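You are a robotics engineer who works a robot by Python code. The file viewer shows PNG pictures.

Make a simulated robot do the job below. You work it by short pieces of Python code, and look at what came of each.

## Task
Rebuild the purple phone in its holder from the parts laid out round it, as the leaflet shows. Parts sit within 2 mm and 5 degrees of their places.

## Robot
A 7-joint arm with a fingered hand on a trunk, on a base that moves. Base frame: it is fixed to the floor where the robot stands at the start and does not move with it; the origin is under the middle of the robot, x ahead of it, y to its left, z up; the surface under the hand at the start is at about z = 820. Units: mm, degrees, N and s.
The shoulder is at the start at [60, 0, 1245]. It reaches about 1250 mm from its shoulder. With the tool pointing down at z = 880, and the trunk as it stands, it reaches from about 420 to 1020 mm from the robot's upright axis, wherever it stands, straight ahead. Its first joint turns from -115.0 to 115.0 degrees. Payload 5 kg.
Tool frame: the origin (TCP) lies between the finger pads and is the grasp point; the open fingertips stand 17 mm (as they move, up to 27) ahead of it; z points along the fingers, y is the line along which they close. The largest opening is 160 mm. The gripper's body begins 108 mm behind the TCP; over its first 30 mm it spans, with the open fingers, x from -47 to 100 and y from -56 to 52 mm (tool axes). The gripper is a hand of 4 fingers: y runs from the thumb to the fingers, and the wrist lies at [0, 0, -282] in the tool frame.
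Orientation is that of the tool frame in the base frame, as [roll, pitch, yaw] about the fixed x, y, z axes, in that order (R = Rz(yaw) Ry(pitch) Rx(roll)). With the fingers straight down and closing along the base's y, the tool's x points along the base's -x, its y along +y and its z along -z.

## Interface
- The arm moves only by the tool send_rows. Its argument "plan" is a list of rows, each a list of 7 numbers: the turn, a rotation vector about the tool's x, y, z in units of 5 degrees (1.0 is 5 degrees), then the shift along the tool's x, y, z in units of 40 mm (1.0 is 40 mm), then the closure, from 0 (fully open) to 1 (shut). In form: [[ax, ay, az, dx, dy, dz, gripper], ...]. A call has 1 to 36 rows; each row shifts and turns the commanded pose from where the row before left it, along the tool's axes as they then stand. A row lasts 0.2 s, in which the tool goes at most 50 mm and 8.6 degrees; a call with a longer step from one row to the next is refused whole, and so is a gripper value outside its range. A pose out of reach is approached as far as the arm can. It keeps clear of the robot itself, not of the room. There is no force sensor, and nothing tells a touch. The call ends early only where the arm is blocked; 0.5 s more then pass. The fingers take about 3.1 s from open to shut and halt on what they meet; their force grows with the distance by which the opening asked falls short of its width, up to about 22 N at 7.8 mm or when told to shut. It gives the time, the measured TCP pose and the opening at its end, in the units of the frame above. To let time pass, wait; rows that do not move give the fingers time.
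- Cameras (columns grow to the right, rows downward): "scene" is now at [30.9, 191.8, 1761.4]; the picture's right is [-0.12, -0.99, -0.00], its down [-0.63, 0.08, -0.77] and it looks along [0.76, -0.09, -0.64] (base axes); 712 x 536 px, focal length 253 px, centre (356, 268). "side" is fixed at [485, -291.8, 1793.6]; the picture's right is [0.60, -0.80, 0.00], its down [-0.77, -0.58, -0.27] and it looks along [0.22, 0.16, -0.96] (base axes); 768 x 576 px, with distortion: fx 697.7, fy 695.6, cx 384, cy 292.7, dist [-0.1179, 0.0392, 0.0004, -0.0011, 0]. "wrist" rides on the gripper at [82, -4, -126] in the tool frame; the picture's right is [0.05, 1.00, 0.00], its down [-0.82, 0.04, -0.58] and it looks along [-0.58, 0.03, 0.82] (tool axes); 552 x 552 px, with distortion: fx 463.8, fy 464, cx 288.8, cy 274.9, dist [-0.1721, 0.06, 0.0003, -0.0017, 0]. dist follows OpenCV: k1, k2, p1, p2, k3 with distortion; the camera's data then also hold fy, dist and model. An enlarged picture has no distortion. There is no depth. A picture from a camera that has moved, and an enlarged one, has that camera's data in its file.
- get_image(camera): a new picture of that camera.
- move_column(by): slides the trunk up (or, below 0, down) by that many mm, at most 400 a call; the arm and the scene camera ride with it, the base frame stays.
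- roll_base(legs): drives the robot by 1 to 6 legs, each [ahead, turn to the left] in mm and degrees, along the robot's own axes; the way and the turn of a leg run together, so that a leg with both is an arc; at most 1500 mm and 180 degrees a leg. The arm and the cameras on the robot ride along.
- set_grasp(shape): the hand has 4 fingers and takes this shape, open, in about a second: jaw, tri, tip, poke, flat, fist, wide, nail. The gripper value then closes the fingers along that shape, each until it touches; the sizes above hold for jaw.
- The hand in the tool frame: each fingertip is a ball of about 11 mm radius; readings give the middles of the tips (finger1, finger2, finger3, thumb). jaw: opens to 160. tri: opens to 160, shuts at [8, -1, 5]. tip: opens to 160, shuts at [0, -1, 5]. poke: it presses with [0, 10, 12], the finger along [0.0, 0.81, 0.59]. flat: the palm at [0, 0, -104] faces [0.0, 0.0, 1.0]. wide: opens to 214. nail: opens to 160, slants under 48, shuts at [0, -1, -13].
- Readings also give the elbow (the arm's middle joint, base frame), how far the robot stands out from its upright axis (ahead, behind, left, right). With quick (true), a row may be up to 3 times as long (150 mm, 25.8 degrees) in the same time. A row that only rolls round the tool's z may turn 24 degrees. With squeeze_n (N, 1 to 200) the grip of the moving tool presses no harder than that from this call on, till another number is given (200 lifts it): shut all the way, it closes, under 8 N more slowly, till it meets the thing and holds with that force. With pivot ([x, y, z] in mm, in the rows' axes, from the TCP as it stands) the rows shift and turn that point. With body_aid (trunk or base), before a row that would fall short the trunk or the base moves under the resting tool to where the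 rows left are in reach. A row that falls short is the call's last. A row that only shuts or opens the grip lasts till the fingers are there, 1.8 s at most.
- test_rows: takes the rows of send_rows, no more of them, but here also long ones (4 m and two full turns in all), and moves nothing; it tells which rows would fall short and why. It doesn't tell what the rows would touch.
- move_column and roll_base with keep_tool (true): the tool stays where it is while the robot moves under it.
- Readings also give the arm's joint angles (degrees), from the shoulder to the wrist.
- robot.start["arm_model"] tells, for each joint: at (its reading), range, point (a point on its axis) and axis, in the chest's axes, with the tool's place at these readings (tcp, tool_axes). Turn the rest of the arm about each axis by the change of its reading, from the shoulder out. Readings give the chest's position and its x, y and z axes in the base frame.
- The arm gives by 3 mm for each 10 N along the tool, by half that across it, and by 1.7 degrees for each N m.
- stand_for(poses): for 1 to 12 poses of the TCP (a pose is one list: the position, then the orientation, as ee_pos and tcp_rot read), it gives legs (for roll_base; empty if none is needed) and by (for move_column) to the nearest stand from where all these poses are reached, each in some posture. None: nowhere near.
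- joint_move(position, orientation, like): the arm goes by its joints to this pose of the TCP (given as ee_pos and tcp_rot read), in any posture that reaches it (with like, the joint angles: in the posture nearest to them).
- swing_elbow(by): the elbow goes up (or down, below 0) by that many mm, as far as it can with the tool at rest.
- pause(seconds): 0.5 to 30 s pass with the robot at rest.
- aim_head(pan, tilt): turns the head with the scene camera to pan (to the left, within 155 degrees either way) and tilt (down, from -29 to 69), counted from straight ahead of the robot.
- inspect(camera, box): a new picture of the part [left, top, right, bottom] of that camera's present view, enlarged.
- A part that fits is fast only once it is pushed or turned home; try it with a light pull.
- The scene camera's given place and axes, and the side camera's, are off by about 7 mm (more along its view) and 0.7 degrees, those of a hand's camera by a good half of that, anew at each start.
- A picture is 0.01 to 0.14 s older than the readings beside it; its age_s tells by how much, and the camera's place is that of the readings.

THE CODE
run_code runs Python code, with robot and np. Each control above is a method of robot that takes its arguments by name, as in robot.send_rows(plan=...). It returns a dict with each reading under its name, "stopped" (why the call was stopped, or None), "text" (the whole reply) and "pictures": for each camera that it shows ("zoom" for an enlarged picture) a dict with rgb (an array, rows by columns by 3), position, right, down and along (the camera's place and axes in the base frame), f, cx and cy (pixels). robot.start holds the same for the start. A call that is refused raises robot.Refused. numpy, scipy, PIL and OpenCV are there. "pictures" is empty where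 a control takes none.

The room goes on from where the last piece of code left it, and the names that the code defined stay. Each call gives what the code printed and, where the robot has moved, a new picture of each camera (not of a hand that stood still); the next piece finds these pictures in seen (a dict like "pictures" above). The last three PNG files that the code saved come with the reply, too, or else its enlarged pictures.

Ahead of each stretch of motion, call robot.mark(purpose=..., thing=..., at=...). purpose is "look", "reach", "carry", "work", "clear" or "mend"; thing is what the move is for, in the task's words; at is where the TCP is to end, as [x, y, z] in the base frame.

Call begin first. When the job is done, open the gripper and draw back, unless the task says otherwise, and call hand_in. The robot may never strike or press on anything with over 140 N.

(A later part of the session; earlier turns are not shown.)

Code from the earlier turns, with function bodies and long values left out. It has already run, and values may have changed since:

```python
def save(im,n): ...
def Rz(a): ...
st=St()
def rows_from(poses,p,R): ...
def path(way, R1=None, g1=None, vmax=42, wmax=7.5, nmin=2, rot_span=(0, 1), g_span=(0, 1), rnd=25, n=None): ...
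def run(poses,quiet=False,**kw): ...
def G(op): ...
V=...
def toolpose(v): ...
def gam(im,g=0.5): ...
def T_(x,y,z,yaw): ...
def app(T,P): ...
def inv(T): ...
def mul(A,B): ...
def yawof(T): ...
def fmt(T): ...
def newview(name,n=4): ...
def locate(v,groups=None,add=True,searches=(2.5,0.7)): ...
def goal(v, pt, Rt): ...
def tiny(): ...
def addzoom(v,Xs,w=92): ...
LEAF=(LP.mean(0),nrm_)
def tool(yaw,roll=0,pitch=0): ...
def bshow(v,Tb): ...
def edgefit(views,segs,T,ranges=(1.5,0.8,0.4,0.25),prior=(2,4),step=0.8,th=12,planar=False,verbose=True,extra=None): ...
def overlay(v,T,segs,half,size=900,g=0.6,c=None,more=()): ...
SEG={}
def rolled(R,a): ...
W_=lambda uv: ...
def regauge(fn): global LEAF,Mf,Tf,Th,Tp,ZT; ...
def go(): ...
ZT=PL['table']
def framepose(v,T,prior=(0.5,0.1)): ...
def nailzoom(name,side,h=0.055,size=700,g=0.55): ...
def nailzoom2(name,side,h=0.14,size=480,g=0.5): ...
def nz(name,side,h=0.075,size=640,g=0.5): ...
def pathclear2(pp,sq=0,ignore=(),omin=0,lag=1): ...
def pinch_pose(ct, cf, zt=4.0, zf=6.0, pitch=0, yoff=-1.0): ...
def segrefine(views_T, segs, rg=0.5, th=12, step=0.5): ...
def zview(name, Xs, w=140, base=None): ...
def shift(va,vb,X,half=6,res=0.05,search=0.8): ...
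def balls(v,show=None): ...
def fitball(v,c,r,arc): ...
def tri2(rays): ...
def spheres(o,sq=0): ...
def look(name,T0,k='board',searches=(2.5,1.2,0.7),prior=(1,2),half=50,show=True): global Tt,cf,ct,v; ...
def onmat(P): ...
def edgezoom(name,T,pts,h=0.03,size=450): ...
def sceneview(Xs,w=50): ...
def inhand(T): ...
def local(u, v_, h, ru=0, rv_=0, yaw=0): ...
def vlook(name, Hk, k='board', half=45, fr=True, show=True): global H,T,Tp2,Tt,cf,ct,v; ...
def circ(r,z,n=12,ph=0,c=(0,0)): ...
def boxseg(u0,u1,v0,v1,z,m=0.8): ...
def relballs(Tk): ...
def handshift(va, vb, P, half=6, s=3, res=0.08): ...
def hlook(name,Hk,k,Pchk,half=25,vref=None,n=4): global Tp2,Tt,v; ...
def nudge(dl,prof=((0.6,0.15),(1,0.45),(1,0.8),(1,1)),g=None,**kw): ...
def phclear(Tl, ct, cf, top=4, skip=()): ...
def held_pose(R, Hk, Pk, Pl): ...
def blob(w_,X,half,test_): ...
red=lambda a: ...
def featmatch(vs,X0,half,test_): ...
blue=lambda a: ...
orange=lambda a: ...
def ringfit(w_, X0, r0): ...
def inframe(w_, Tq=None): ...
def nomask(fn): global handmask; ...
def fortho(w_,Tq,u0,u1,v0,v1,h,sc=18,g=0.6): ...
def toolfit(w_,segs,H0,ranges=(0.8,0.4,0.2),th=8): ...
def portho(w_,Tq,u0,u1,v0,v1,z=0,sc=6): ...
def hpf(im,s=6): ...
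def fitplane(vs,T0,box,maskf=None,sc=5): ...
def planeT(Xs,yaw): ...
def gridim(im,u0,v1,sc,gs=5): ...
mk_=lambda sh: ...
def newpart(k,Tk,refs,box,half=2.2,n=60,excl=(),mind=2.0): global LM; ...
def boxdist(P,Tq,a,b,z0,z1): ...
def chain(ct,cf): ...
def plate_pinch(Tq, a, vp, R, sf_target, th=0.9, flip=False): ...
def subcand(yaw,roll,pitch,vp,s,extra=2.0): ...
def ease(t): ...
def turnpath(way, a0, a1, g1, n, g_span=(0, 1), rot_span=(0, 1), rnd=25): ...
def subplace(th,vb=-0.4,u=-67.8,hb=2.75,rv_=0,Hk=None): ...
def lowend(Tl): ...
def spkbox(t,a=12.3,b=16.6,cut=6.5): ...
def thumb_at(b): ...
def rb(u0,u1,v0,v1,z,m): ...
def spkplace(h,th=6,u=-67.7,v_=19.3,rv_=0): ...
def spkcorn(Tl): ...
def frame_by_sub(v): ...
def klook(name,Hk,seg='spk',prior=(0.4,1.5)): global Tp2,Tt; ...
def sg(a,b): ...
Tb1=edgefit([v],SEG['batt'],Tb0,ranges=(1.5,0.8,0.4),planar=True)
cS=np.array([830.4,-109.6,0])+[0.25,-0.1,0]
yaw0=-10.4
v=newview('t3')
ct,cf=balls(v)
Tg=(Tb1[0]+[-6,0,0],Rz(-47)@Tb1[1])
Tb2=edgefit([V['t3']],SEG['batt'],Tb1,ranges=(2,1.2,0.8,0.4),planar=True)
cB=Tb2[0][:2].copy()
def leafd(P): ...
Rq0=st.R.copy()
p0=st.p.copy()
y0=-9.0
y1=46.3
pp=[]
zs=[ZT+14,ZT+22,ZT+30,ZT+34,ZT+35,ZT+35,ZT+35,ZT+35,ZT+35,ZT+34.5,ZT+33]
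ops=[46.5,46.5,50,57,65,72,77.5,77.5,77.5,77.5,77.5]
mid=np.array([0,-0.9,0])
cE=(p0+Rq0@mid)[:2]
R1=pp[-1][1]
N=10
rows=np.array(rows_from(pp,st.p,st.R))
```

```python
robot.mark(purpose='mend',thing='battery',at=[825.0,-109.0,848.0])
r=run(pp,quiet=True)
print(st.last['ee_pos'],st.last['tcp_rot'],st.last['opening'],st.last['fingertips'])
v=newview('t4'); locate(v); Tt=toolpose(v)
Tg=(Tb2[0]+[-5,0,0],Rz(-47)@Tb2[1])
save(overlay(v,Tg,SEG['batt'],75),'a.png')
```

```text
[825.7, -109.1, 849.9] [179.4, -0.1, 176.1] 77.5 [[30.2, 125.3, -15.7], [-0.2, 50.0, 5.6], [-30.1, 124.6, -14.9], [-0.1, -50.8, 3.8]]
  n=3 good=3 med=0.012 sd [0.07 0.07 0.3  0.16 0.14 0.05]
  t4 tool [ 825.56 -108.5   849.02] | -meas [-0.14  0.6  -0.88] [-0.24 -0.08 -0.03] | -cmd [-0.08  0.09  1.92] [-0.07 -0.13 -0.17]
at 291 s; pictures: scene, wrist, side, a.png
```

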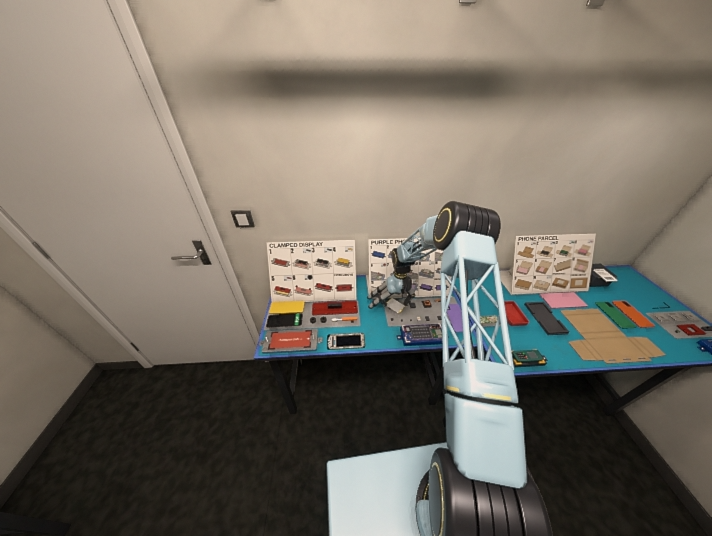

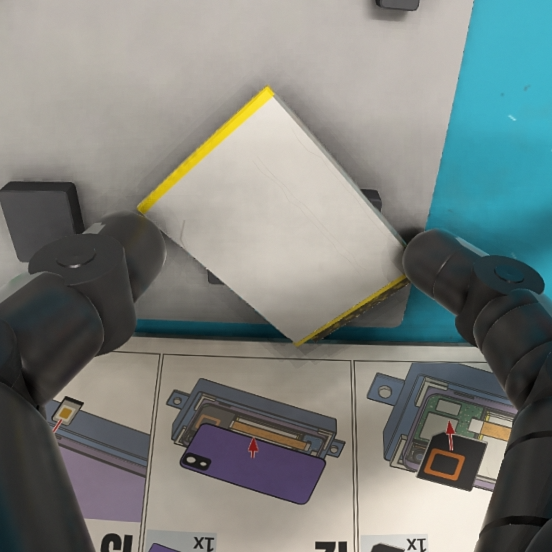

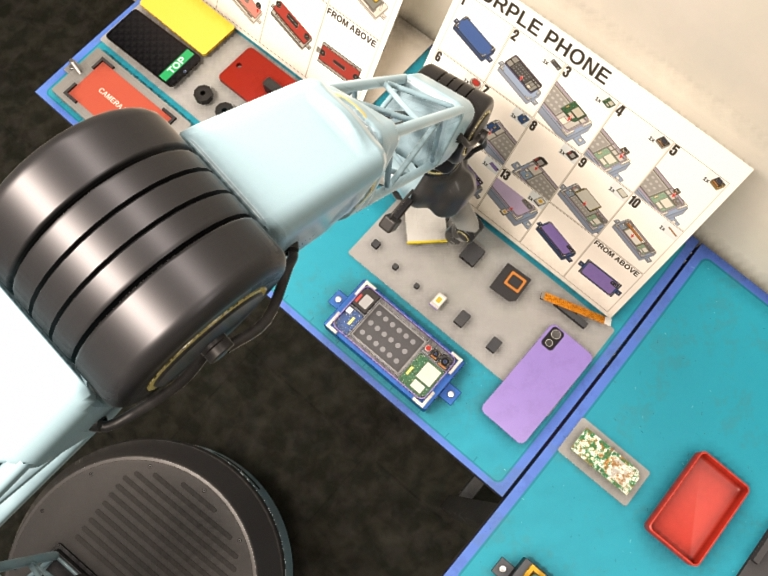

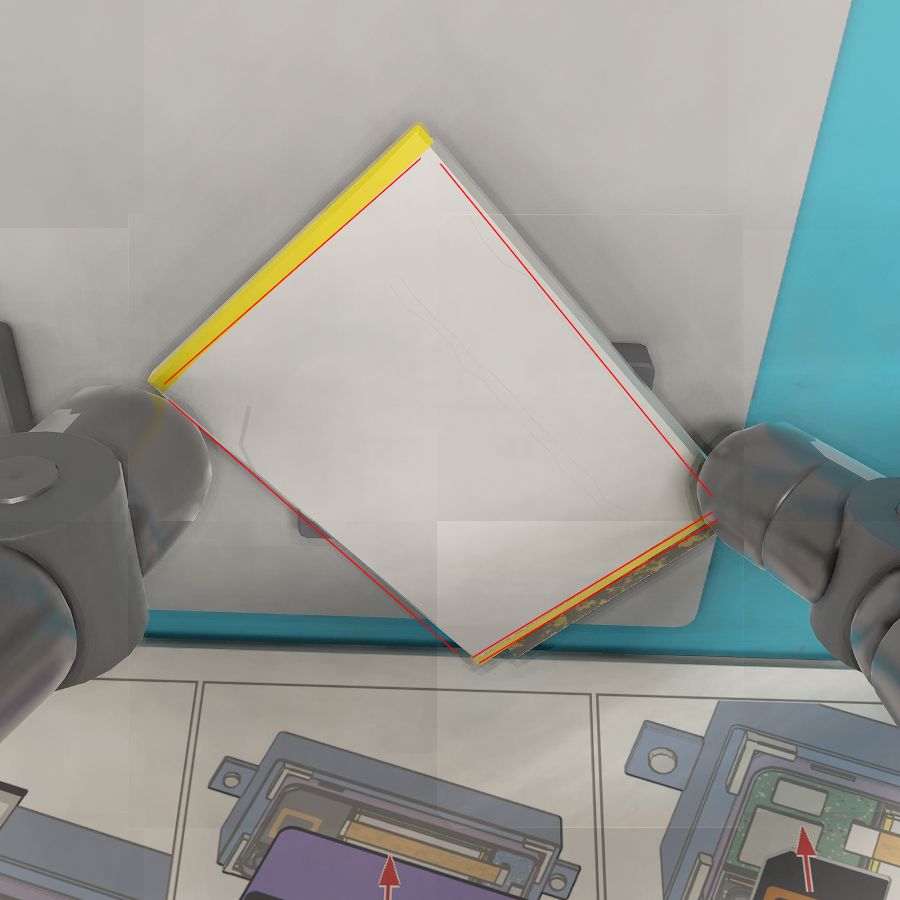

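```python
Tb3=edgefit([V['t4']],SEG['batt'],Tg,ranges=(2.5,1.5,0.8,0.4),planar=True); print(fmt(Tb3))
yb=yawof(Tb3); RB=tool(yb+180,0.8,0)
pB=app(Tb3,[1.0,0,0])+RB@np.array([0,0.6,0]); pB[2]=ZT+12.9
robot.mark(purpose='reach',thing='battery',at=[float(x) for x in np.round(pB,1)])
p0=st.p.copy(); R0=st.R.copy(); y0=-3.7; pp=[]; N=9
zs=[28,30,31,31,30,27.5,24,21,19.5]; ops=[77.5,77.5,72,65,58,53,51.6,51.6,51.6]
for i in range(1,N+1):
    s=ease(i/N); Rq=tool(y0+(yb+180-y0)*s,0.6+0.2*s,0)
    c=p0+(pB-p0)*s; c[2]=ZT+zs[i-1]; pp.append((c,Rq,G(ops[i-1])))
pp.append(pp[-1])
r=run(pp,quiet=True)
print(st.last['ee_pos'],st.last['tcp_rot'],st.last['opening'],st.last['fingertips'])
def tlook(name,T0,planar=True,prior=(1,2),ranges=(1.5,0.8,0.4,0.25)):
    global ct,cf,Tt,v
    v=newview(name); locate(v); ct,cf=balls(v); Tt=toolpose(v)
    Tq=edgefit([v],SEG['batt'],T0,ranges=ranges,prior=prior); print('batt',fmt(Tq),'tool in part',fmt(mul(inv(Tq),Tt)))
    print('balls in part',np.round(app(inv(Tq),app(Tt,ct)),2),np.round(app(inv(Tq),app(Tt,cf)),2))
    return Tq
Tb4=tlook('t5',Tb3,prior=(1,0.1))
save(overlay(v,Tb4,SEG['batt'],62),'a.png')
save(gridim(gam(portho(v,(Tb4[0]-[0,0,4.8],Tb4[1]),-48,48,-42,42,0,sc=10),0.7),-48,42,10,5),'b.png')
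```

```text
edgefit n [349] inl [226] sd [0.02 0.02 2.   4.   4.   0.04]
[ 824.62 -108.39  834.99] rpy [   0.      0.   -140.01]
[823.0, -108.8, 840.3] [179.2, -0.1, -140.0] 51.8 [[29.8, 122.0, -11.8], [-0.6, 34.8, -9.2], [-29.7, 121.6, -12.7], [-0.1, -37.7, -10.2]]
  n=8 good=7 med=0.024 sd [0.08 0.08 0.13 0.05 0.08 0.05]
  t5 tool [ 823.57 -108.35  840.77] | -meas [0.57 0.45 0.47] [-0.02 -0.13 -0.06] | -cmd [0.1  0.23 0.98] [-0.08 -0.05 -0.04]
  thumb [  0.   -38.78  -9.8 ] read [ -0.1 -37.7 -10.2] finger [ 0.   35.68 -8.61] read [-0.6 34.8 -9.2]
  edgefit n [264] inl [188] sd [0.07 0.03 0.12 0.08 0.07 0.03]
batt [ 825.18 -108.94  834.69] rpy [   0.     -0.03 -140.16] tool in part [ 0.86 -1.49  6.08] rpy [179.29   0.02   0.11]
balls in part [ 0.79 37.41 15.4 ] [  0.93 -37.06  15.13]
at 293 s; pictures: scene, wrist, side, a.png, b.png
```

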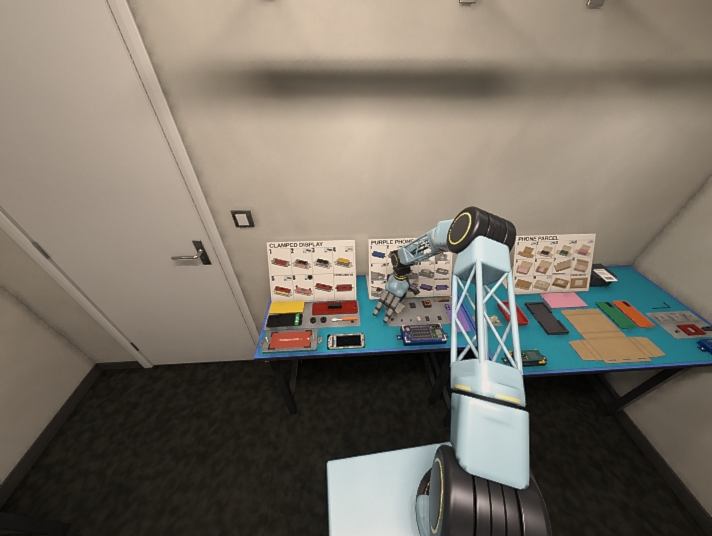

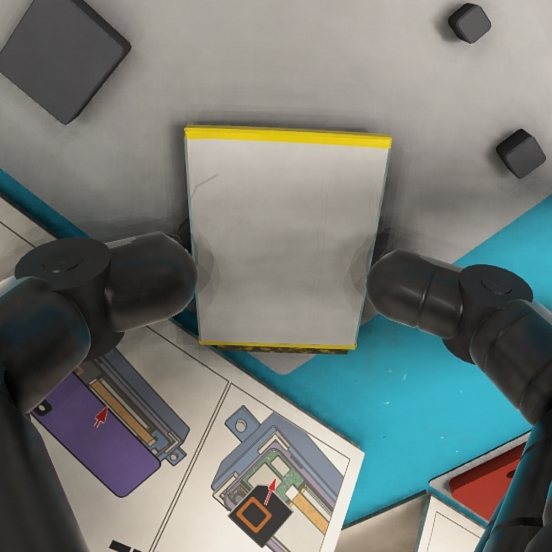

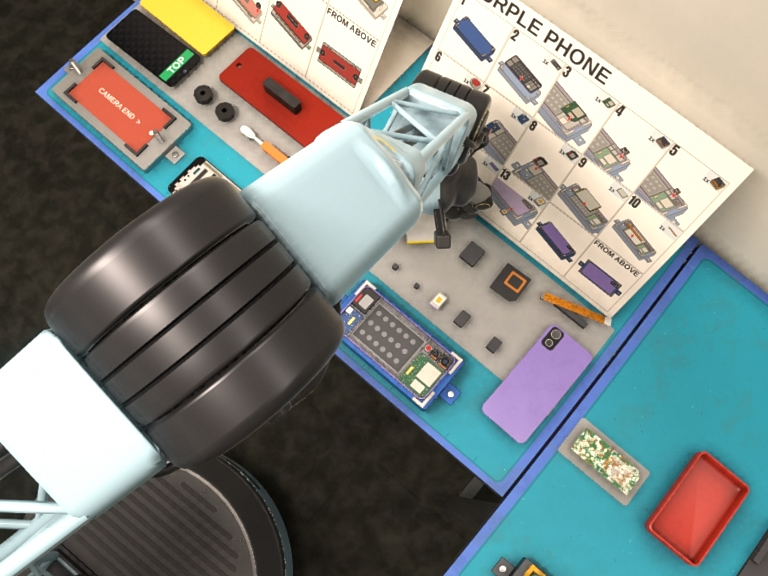

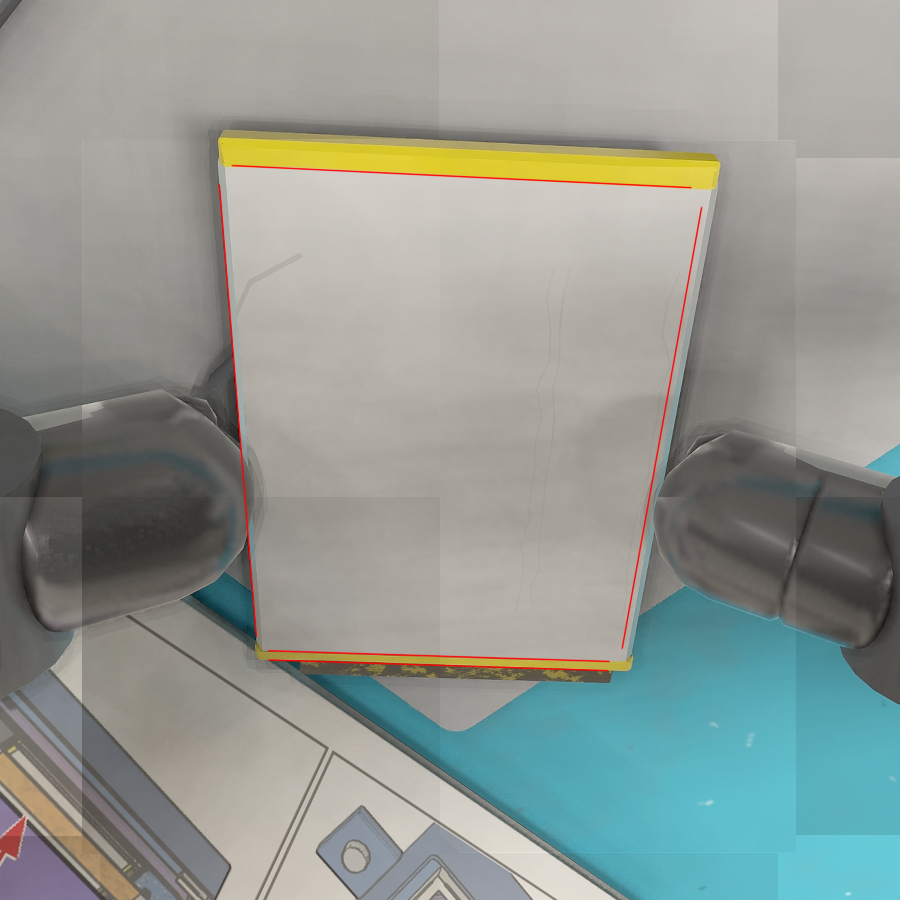

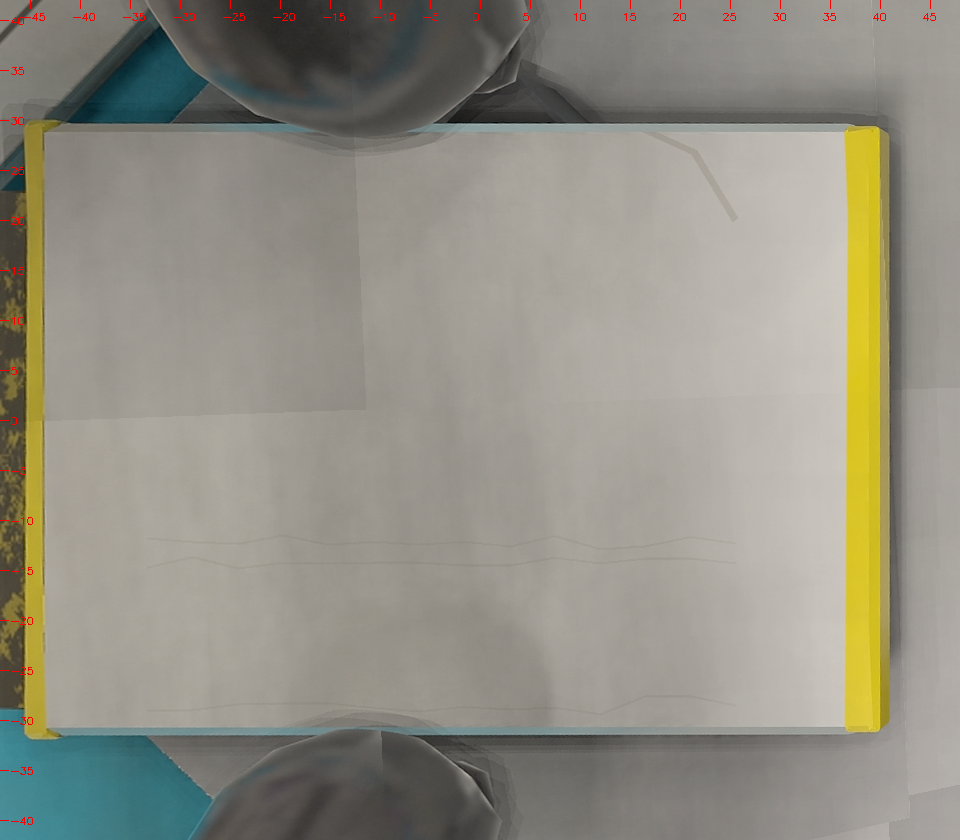

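```python
SEG['batt']=[sg([-38.9,-27,0],[-38.9,27,0]),sg([38.3,-27,0],[38.3,27,0]),sg([-40.9,-27,0],[-40.9,27,0]),sg([-36,-28.72,0],[36,-28.72,0]),sg([-36,28.72,0],[36,28.72,0]),sg([-36,-29.75,-1],[36,-29.75,-1]),sg([-36,29.75,-1],[36,29.75,-1])]
v=V['t5']; Tt=toolpose(v)
addzoom(v,[app(Tt,[0,-33,0]),app(Tt,[0,32,0])],w=70)
Tb4=edgefit([v],SEG['batt'],mul(Tb4,T_(0,-0.8,0,0)),ranges=(0.4,0.3,0.2),prior=(1,0.1)); print(fmt(Tb4),fmt(mul(inv(Tb4),Tt)))
def yzplane(w_,x,y0,y1,z0=-16,z1=8,sc=22):
    Tq=toolpose(w_); P=(app(Tq,[x,0,0]),Tq[1]@np.array([[0,0,-1],[1,0,0],[0,-1,0.]]))
    return gridim(gam(portho(w_,P,y0,y1,-z1,-z0,0,sc=sc),0.45),y0,-z0,sc,2)
a=np.hstack([yzplane(V['k5'],3.5,-28,-8),yzplane(V['k5'],3.5,8,28)])
b=np.hstack([yzplane(V['t5'],3.5,-45,-25),yzplane(V['t5'],3.5,25,45)])
save(np.vstack([a,b]),'a.png')
```

```text
edgefit n [460] inl [385] sd [0.02 0.02 0.03 0.05 0.05 0.02]
[ 824.75 -108.22  834.45] rpy [  -0.01    0.1  -140.14] [ 0.98 -0.66  6.32] rpy [179.3   -0.11   0.08]
at 293 s; pictures: a.png
```

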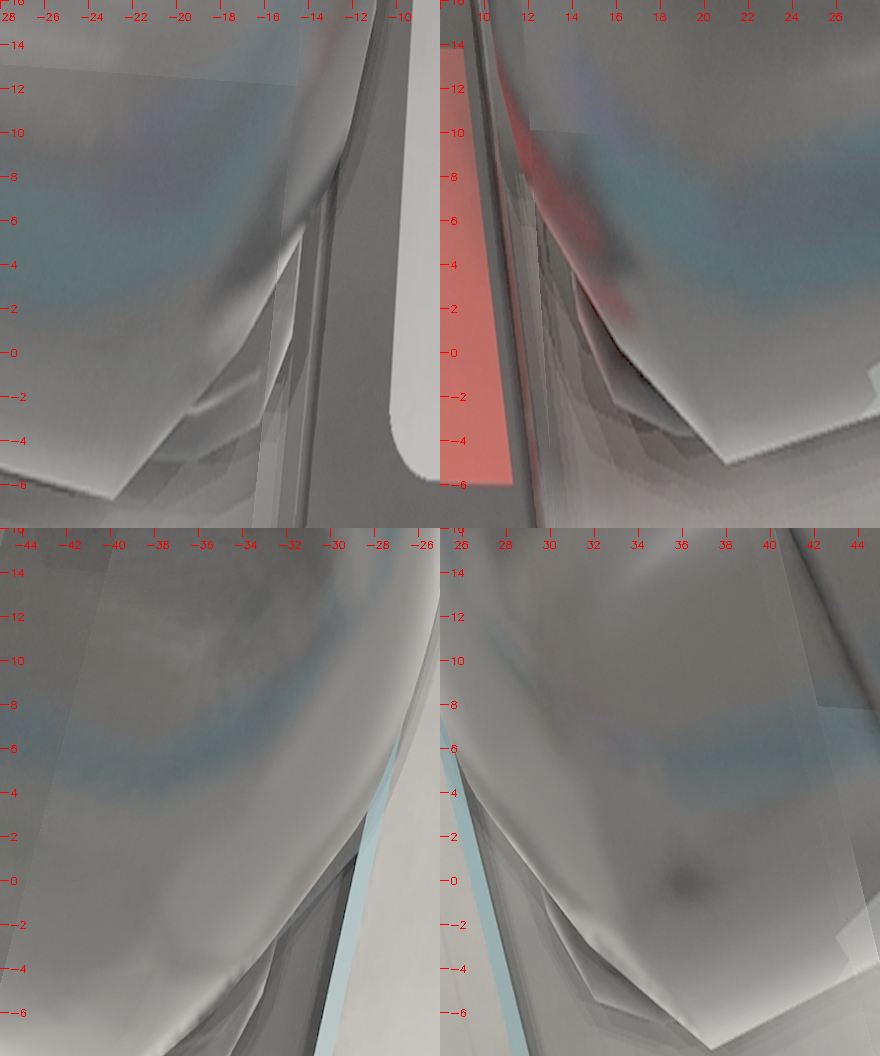

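```python
RB=tool(yawof(Tb4)+180,-1.0,0)
pB=app(Tb4,[0.3,-1.3,-1.2])
pc,Rc=goal(V['t5'],pB,RB)
p0=st.p.copy(); d=pc-p0; print(np.round(d,2))
pp=path([pc],Rc,st.g,n=5,rot_span=(0,0.5))
pp=[(p0+d*np.array([a,a,b]),Rq,g) for (a,b),(_,Rq,g) in zip(((0.5,0.12),(1,0.4),(1,0.72),(1,0.93),(1,1)),pp)]
r=run(pp,quiet=True)
print(st.last['ee_pos'],st.last['tcp_rot'],st.last['opening'],st.last['fingertips'])
Tb5=tlook('t6',Tb4,prior=(1,0.1),ranges=(0.5,0.3,0.2))
addzoom(v,[app(Tt,[0,-33,0]),app(Tt,[0,32,0])],w=70)
save(overlay(v,Tb5,SEG['batt'],62),'a.png')
save(np.hstack([yzplane(v,3.5,-45,-25,-12,10),yzplane(v,3.5,25,45,-12,10)]),'b.png')
```

```text
[ 0.12  0.94 -7.52]
[823.4, -107.3, 832.4] [-179.4, 0.0, -140.1] 51.7 [[30.0, 122.6, -13.8], [0.3, 35.7, -8.4], [-29.4, 122.2, -13.4], [0.0, -37.5, -10.9]]
  n=8 good=7 med=0.022 sd [0.08 0.07 0.13 0.05 0.1  0.05]
  t6 tool [ 823.72 -107.61  833.33] | -meas [ 0.32 -0.31  0.93] [ 0.07 -0.07  0.01] | -cmd [0.13 0.03 1.06] [0.3  0.13 0.01]
  thumb [  0.   -38.79 -10.64] read [  0.  -37.5 -10.9] finger [ 0.   36.43 -7.85] read [ 0.3 35.7 -8.4]
  edgefit n [446] inl [381] sd [0.02 0.02 0.03 0.04 0.04 0.02]
batt [ 824.96 -107.97  834.33] rpy [  -0.06    0.   -140.12] tool in part [ 0.73 -1.07 -1.  ] rpy [-179.34    0.1     0.03]
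balls in part [ 0.72 37.6  10.08] [  0.76 -37.59   6.43]
at 295 s; pictures: scene, wrist, side, a.png, b.png
```

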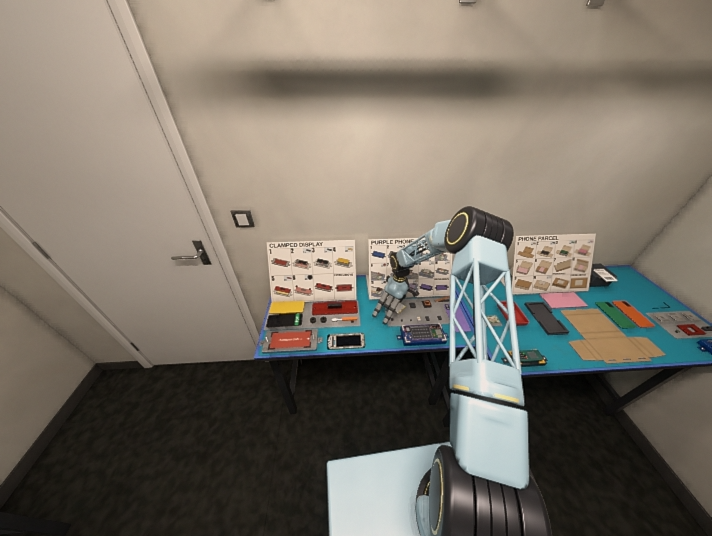

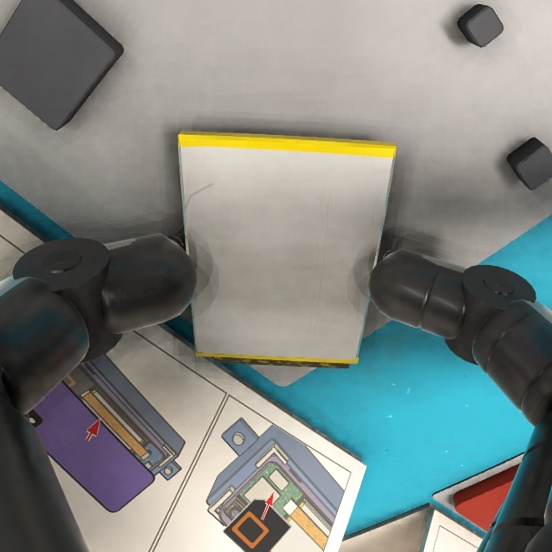

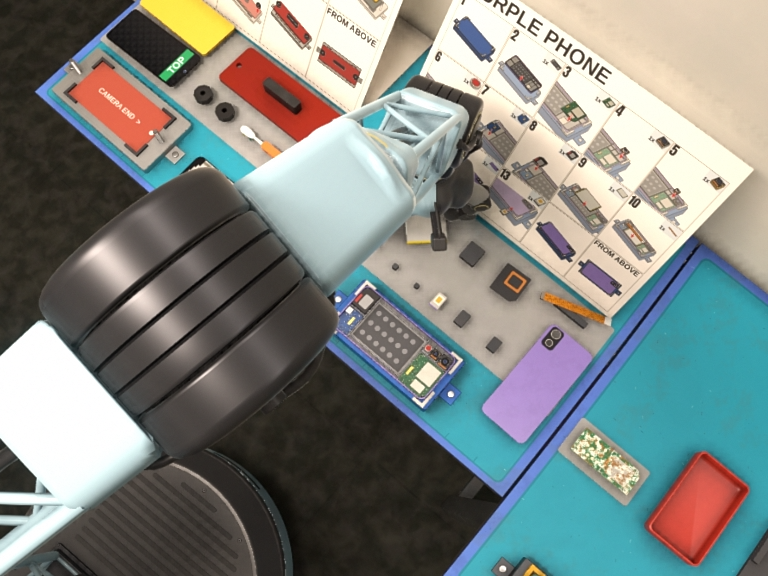

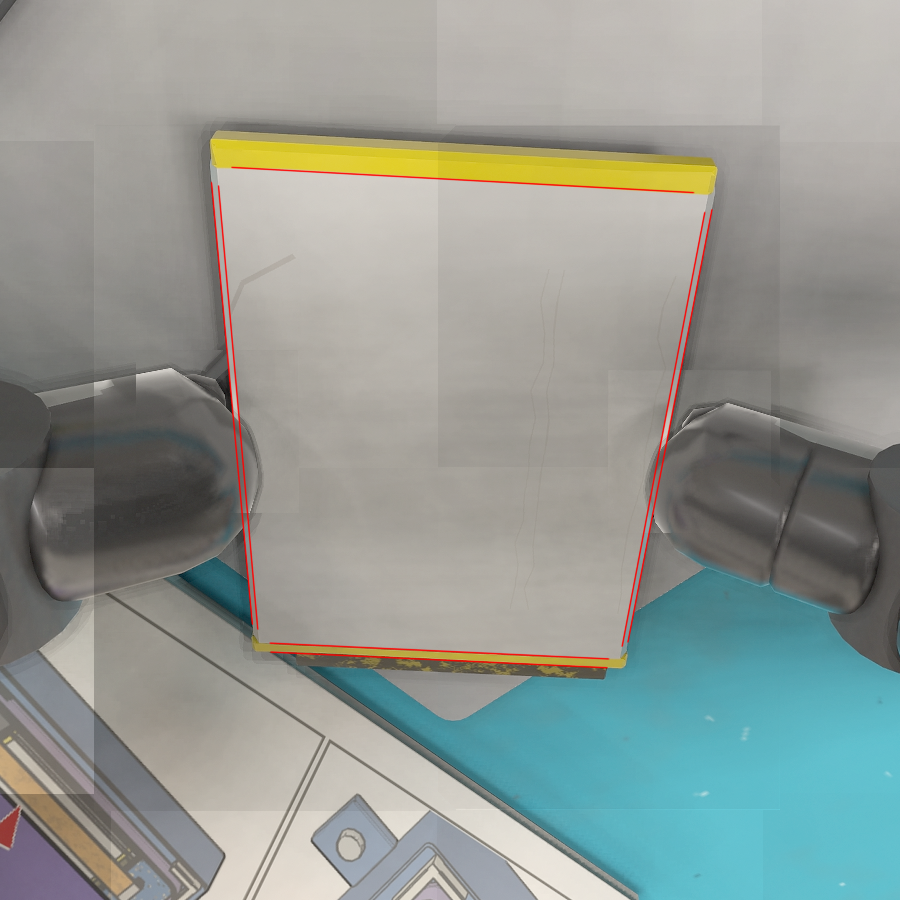

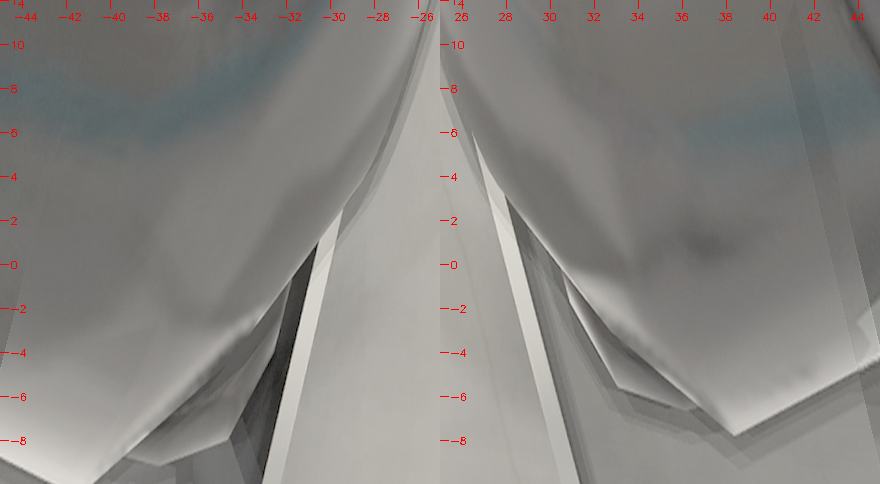

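```python
q=st.p+np.array([0,0,-0.5])
r=run([(q,st.R,G(45)),(q,st.R,G(45)),(q,st.R,G(45))],quiet=True,squeeze_n=4.5)
print(st.last['ee_pos'],st.last['tcp_rot'],st.last['opening'],st.last['fingertips'])
Tb6=tlook('t7',Tb5,prior=(1,1),ranges=(0.9,0.5,0.3,0.2))
addzoom(v,[app(Tt,[0,-33,0]),app(Tt,[0,32,0])],w=70)
save(overlay(v,Tb6,SEG['batt'],62),'a.png')
save(np.hstack([yzplane(v,3.5,-45,-25,-12,10),yzplane(v,3.5,25,45,-12,10)]),'b.png')
```

```text
[823.4, -107.3, 832.8] [-179.4, 0.0, -140.1] 50.3 [[30.6, 107.8, -2.5], [0.6, 34.9, -9.5], [-29.8, 107.8, -3.0], [-0.2, -38.2, -11.6]]
  n=8 good=7 med=0.026 sd [0.09 0.07 0.13 0.05 0.1  0.05]
  t7 tool [ 823.79 -107.63  833.79] | -meas [ 0.39 -0.33  0.99] [ 0.11 -0.03  0.04] | -cmd [0.2  0.   2.02] [0.34 0.18 0.04]
  thumb [  0.   -38.16 -11.74] read [ -0.2 -38.2 -11.6] finger [ 0.   34.99 -8.71] read [ 0.6 34.9 -9.5]
  edgefit n [449] inl [380] sd [0.02 0.02 0.03 0.05 0.05 0.02]
batt [ 824.71 -107.69  834.51] rpy [   0.29    0.34 -140.05] tool in part [ 0.68 -0.64 -0.71] rpy [-179.76   -0.25   -0.01]
balls in part [ 0.63 37.48 11.19] [  0.64 -35.66   7.85]
at 296 s; pictures: scene, wrist, side, a.png, b.png
```

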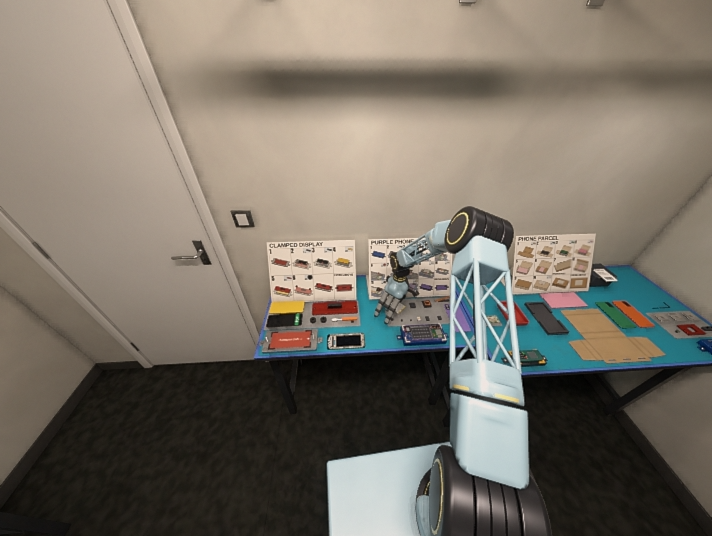

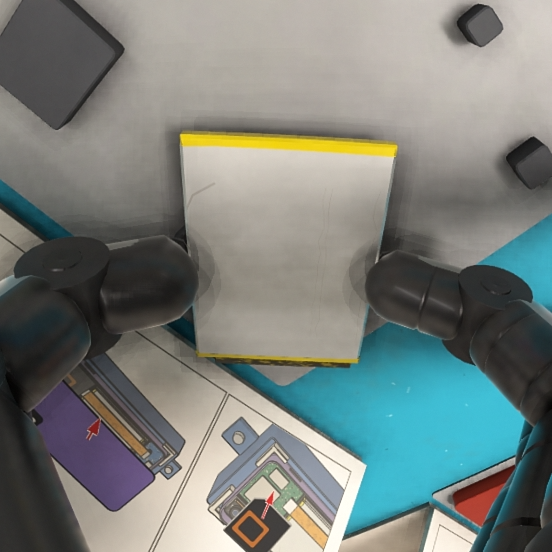

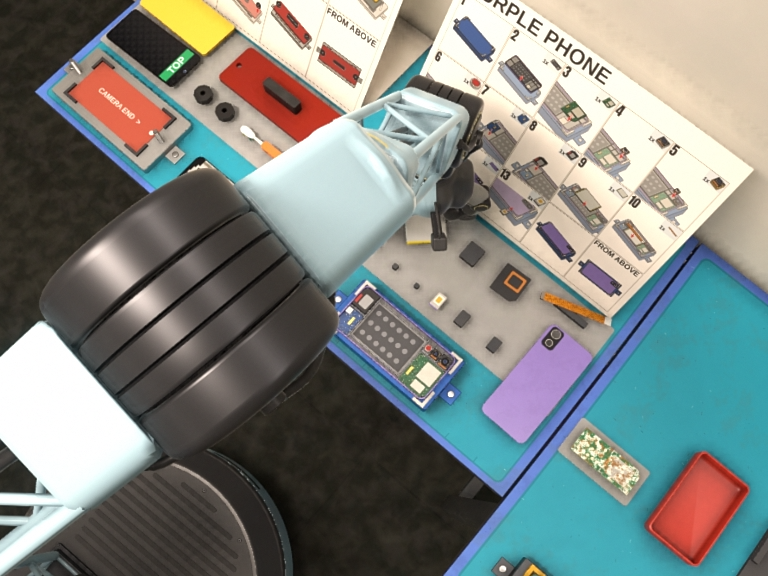

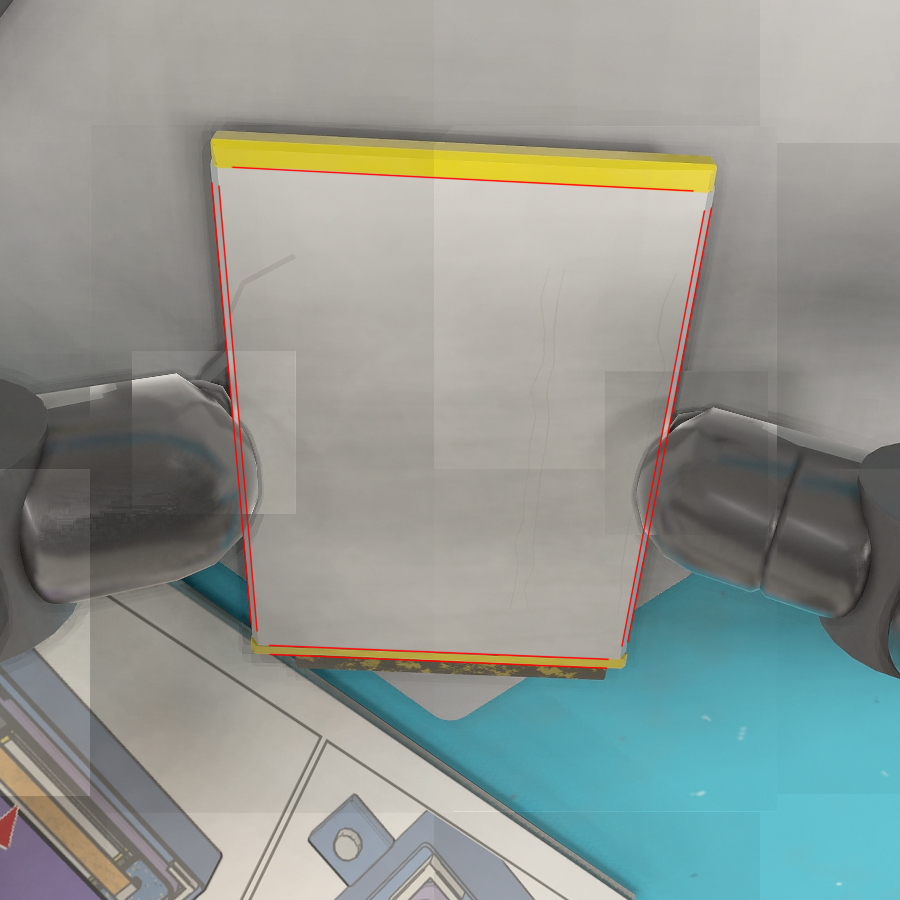

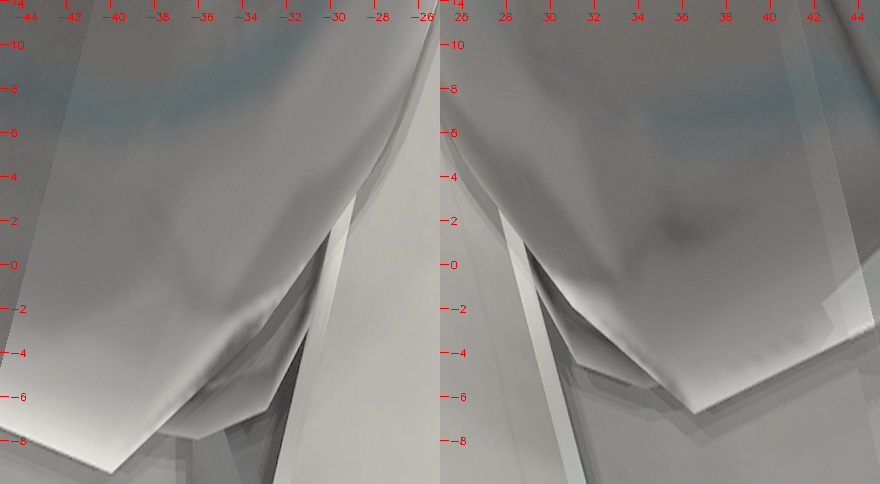

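```python
Hb=mul(inv(toolpose(V['t7'])),Tb6); print(fmt(Hb))
robot.mark(purpose='carry',thing='battery',at=[644.0,-177.0,857.0])
pp=path([st.p+[0,0,8]],st.R,st.g,n=4)
r=run(pp,quiet=True)
print(st.last['ee_pos'],st.last['tcp_rot'],st.last['opening'],st.last['fingertips'])
v=newview('t8'); locate(v); ct,cf=balls(v); Tt=toolpose(v); addzoom(v,[app(Tt,[0,-33,0]),app(Tt,[0,32,0])],w=70)
Tb7=edgefit([v],SEG['batt'],mul(Tt,Hb),ranges=(1.5,0.8,0.4,0.2),prior=(2,3)); Hb8=mul(inv(Tt),Tb7); print(fmt(Hb8),fmt(Tb7))
save(overlay(v,Tb7,SEG['batt'],62),'a.png')
save(np.hstack([yzplane(v,3.5,-45,-25,-12,10),yzplane(v,3.5,25,45,-12,10)]),'b.png')
```

```text
[-0.68 -0.64 -0.71] rpy [179.76  -0.25  -0.01]
[824.5, -107.2, 840.0] [-179.4, 0.0, -140.1] 50.3 [[30.2, 103.2, 0.2], [0.6, 34.9, -9.5], [-29.9, 102.6, 0.4], [-0.2, -38.2, -11.6]]
  n=8 good=7 med=0.028 sd [0.1  0.07 0.13 0.05 0.1  0.05]
  t8 tool [ 823.65 -107.82  839.92] | -meas [-0.85 -0.62 -0.08] [ 0.05 -0.02  0.09] | -cmd [ 0.06 -0.18  0.15] [0.28 0.19 0.08]
  thumb [  0.   -38.05 -11.73] read [ -0.2 -38.2 -11.6] finger [ 0.   35.03 -8.77] read [ 0.6 34.9 -9.5]
  edgefit n [448] inl [376] sd [0.02 0.02 0.03 0.06 0.05 0.02]
[-0.69 -0.51 -0.53] rpy [-179.91   -0.01    0.  ] [ 824.51 -107.76  840.45] rpy [   0.67    0.06 -140.02]
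at 297 s; pictures: scene, wrist, side, a.png, b.png
```

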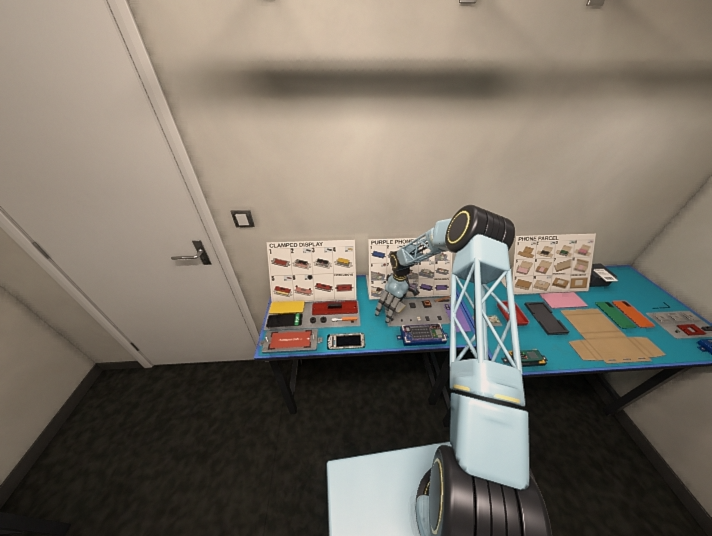

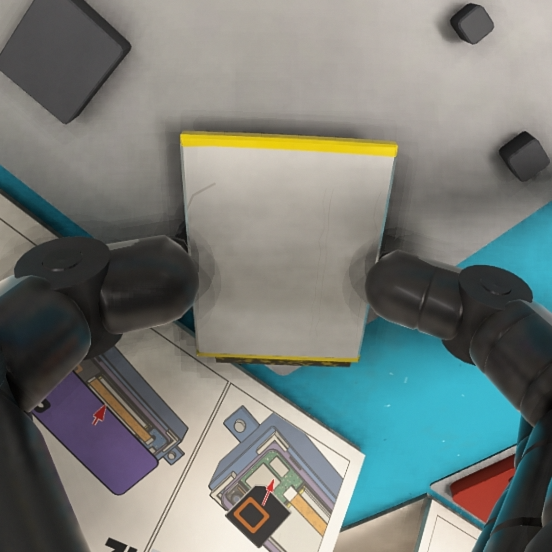

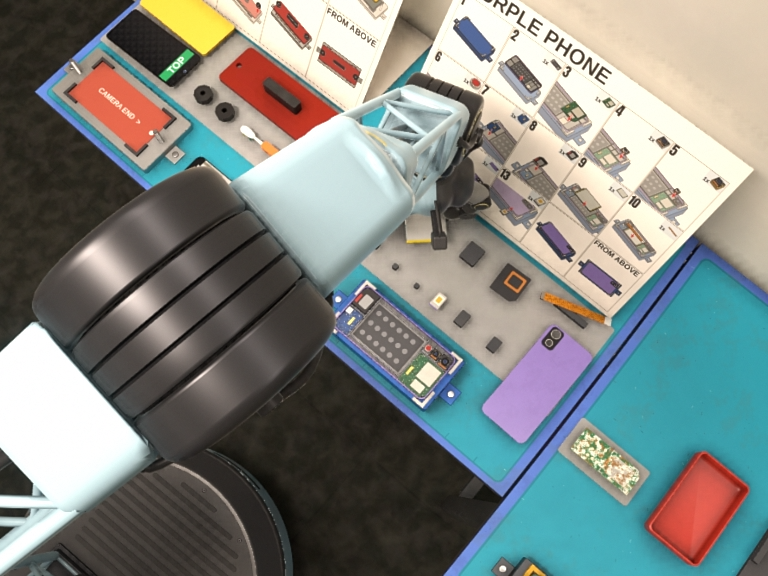

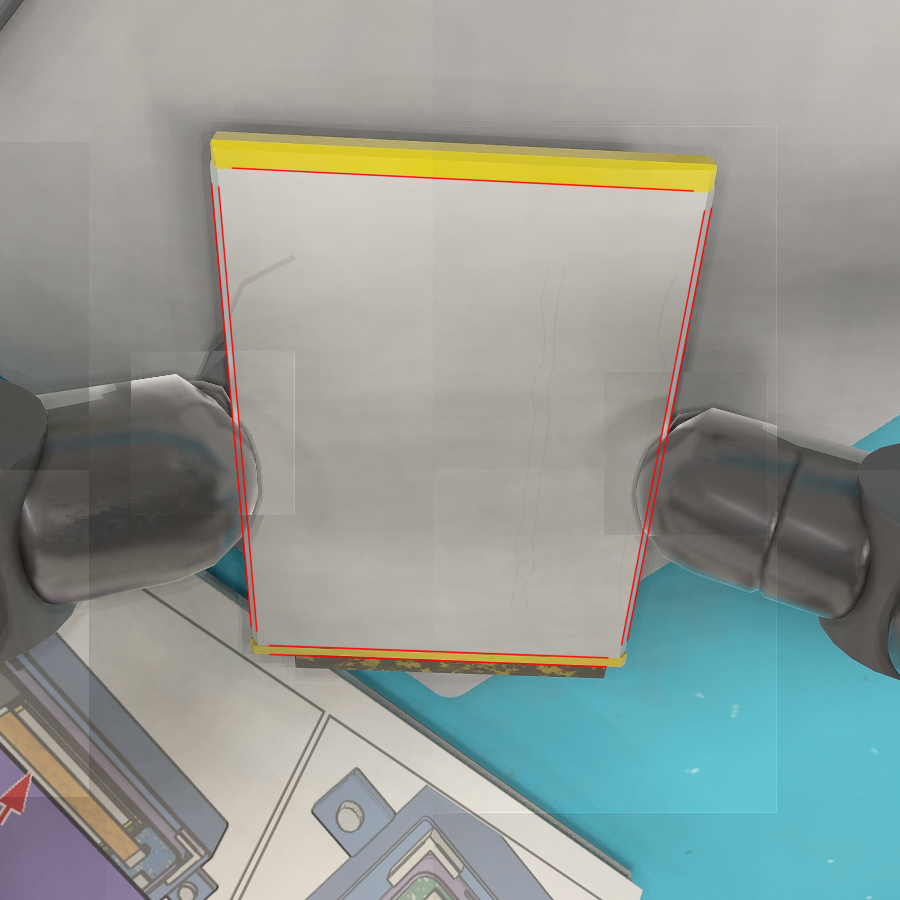

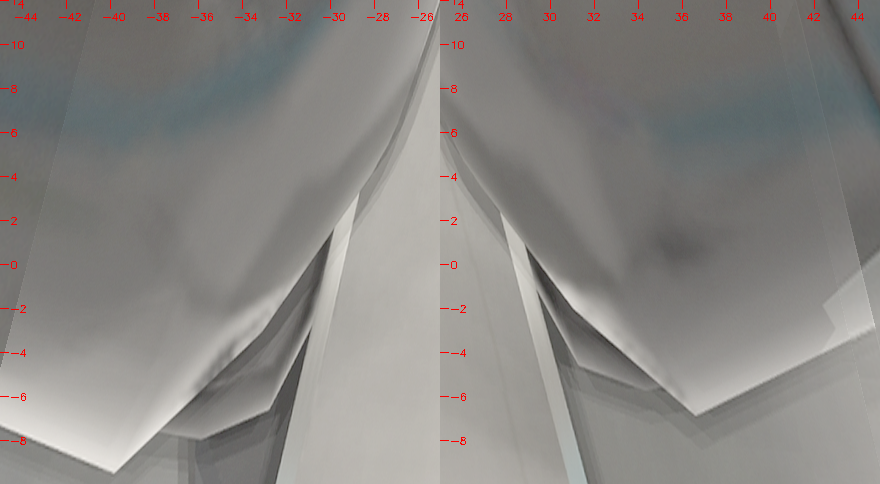

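```python
r=robot.pause(seconds=1.0); st.last=r
v=newview('t9'); locate(v); Tt=toolpose(v); addzoom(v,[app(Tt,[0,-33,0]),app(Tt,[0,32,0])],w=70)
Tb7=edgefit([v],SEG['batt'],mul(Tt,Hb8),ranges=(0.8,0.4,0.2),prior=(2,3)); Hb9=mul(inv(Tt),Tb7); print(fmt(Hb9))
for P in ([40,28,0],[40,-28,0],[-40,20,0],[-40,-20,0]): print(P,handshift(V['t8'],V['t9'],app(Hb8,P),half=4,s=1))
tiny()
```

```text
n=8 good=7 med=0.019 sd [0.09 0.07 0.13 0.05 0.1  0.05]
  t9 tool [ 823.41 -107.78  839.87] | -meas [-0.99 -0.58 -0.03] [ 0.05 -0.03  0.03] | -cmd [-0.18 -0.14  0.1 ] [0.27 0.17 0.03]
  edgefit n [449] inl [376] sd [0.02 0.02 0.03 0.06 0.05 0.02]
[-0.69 -0.51 -0.53] rpy [-179.91   -0.01    0.  ]
[40, 28, 0] (array([-0.04, -0.04]), 0.98)
[40, -28, 0] (array([ 0.04, -0.04]), 0.98)
[-40, 20, 0] (array([-0.04,  0.04]), 0.96)
[-40, -20, 0] (array([-0.04, -0.04]), 0.98)
at 298 s; pictures: scene, wrist, side, t.png
```

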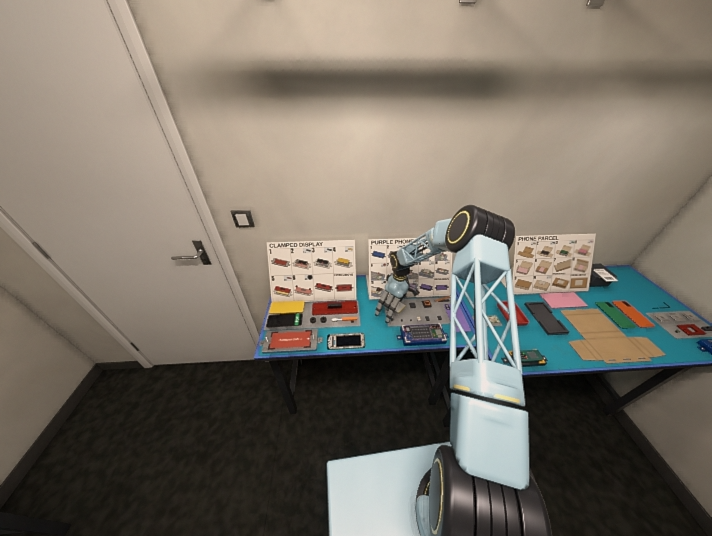

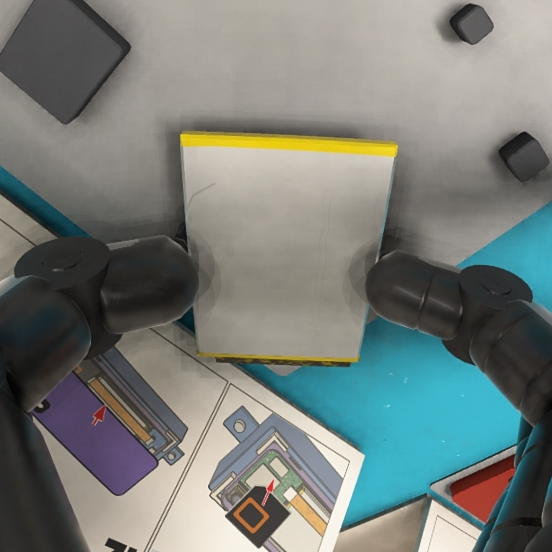

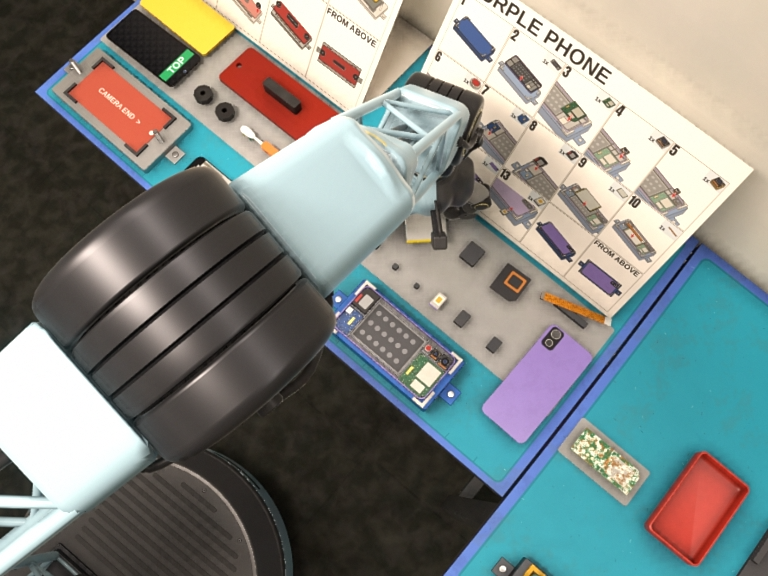

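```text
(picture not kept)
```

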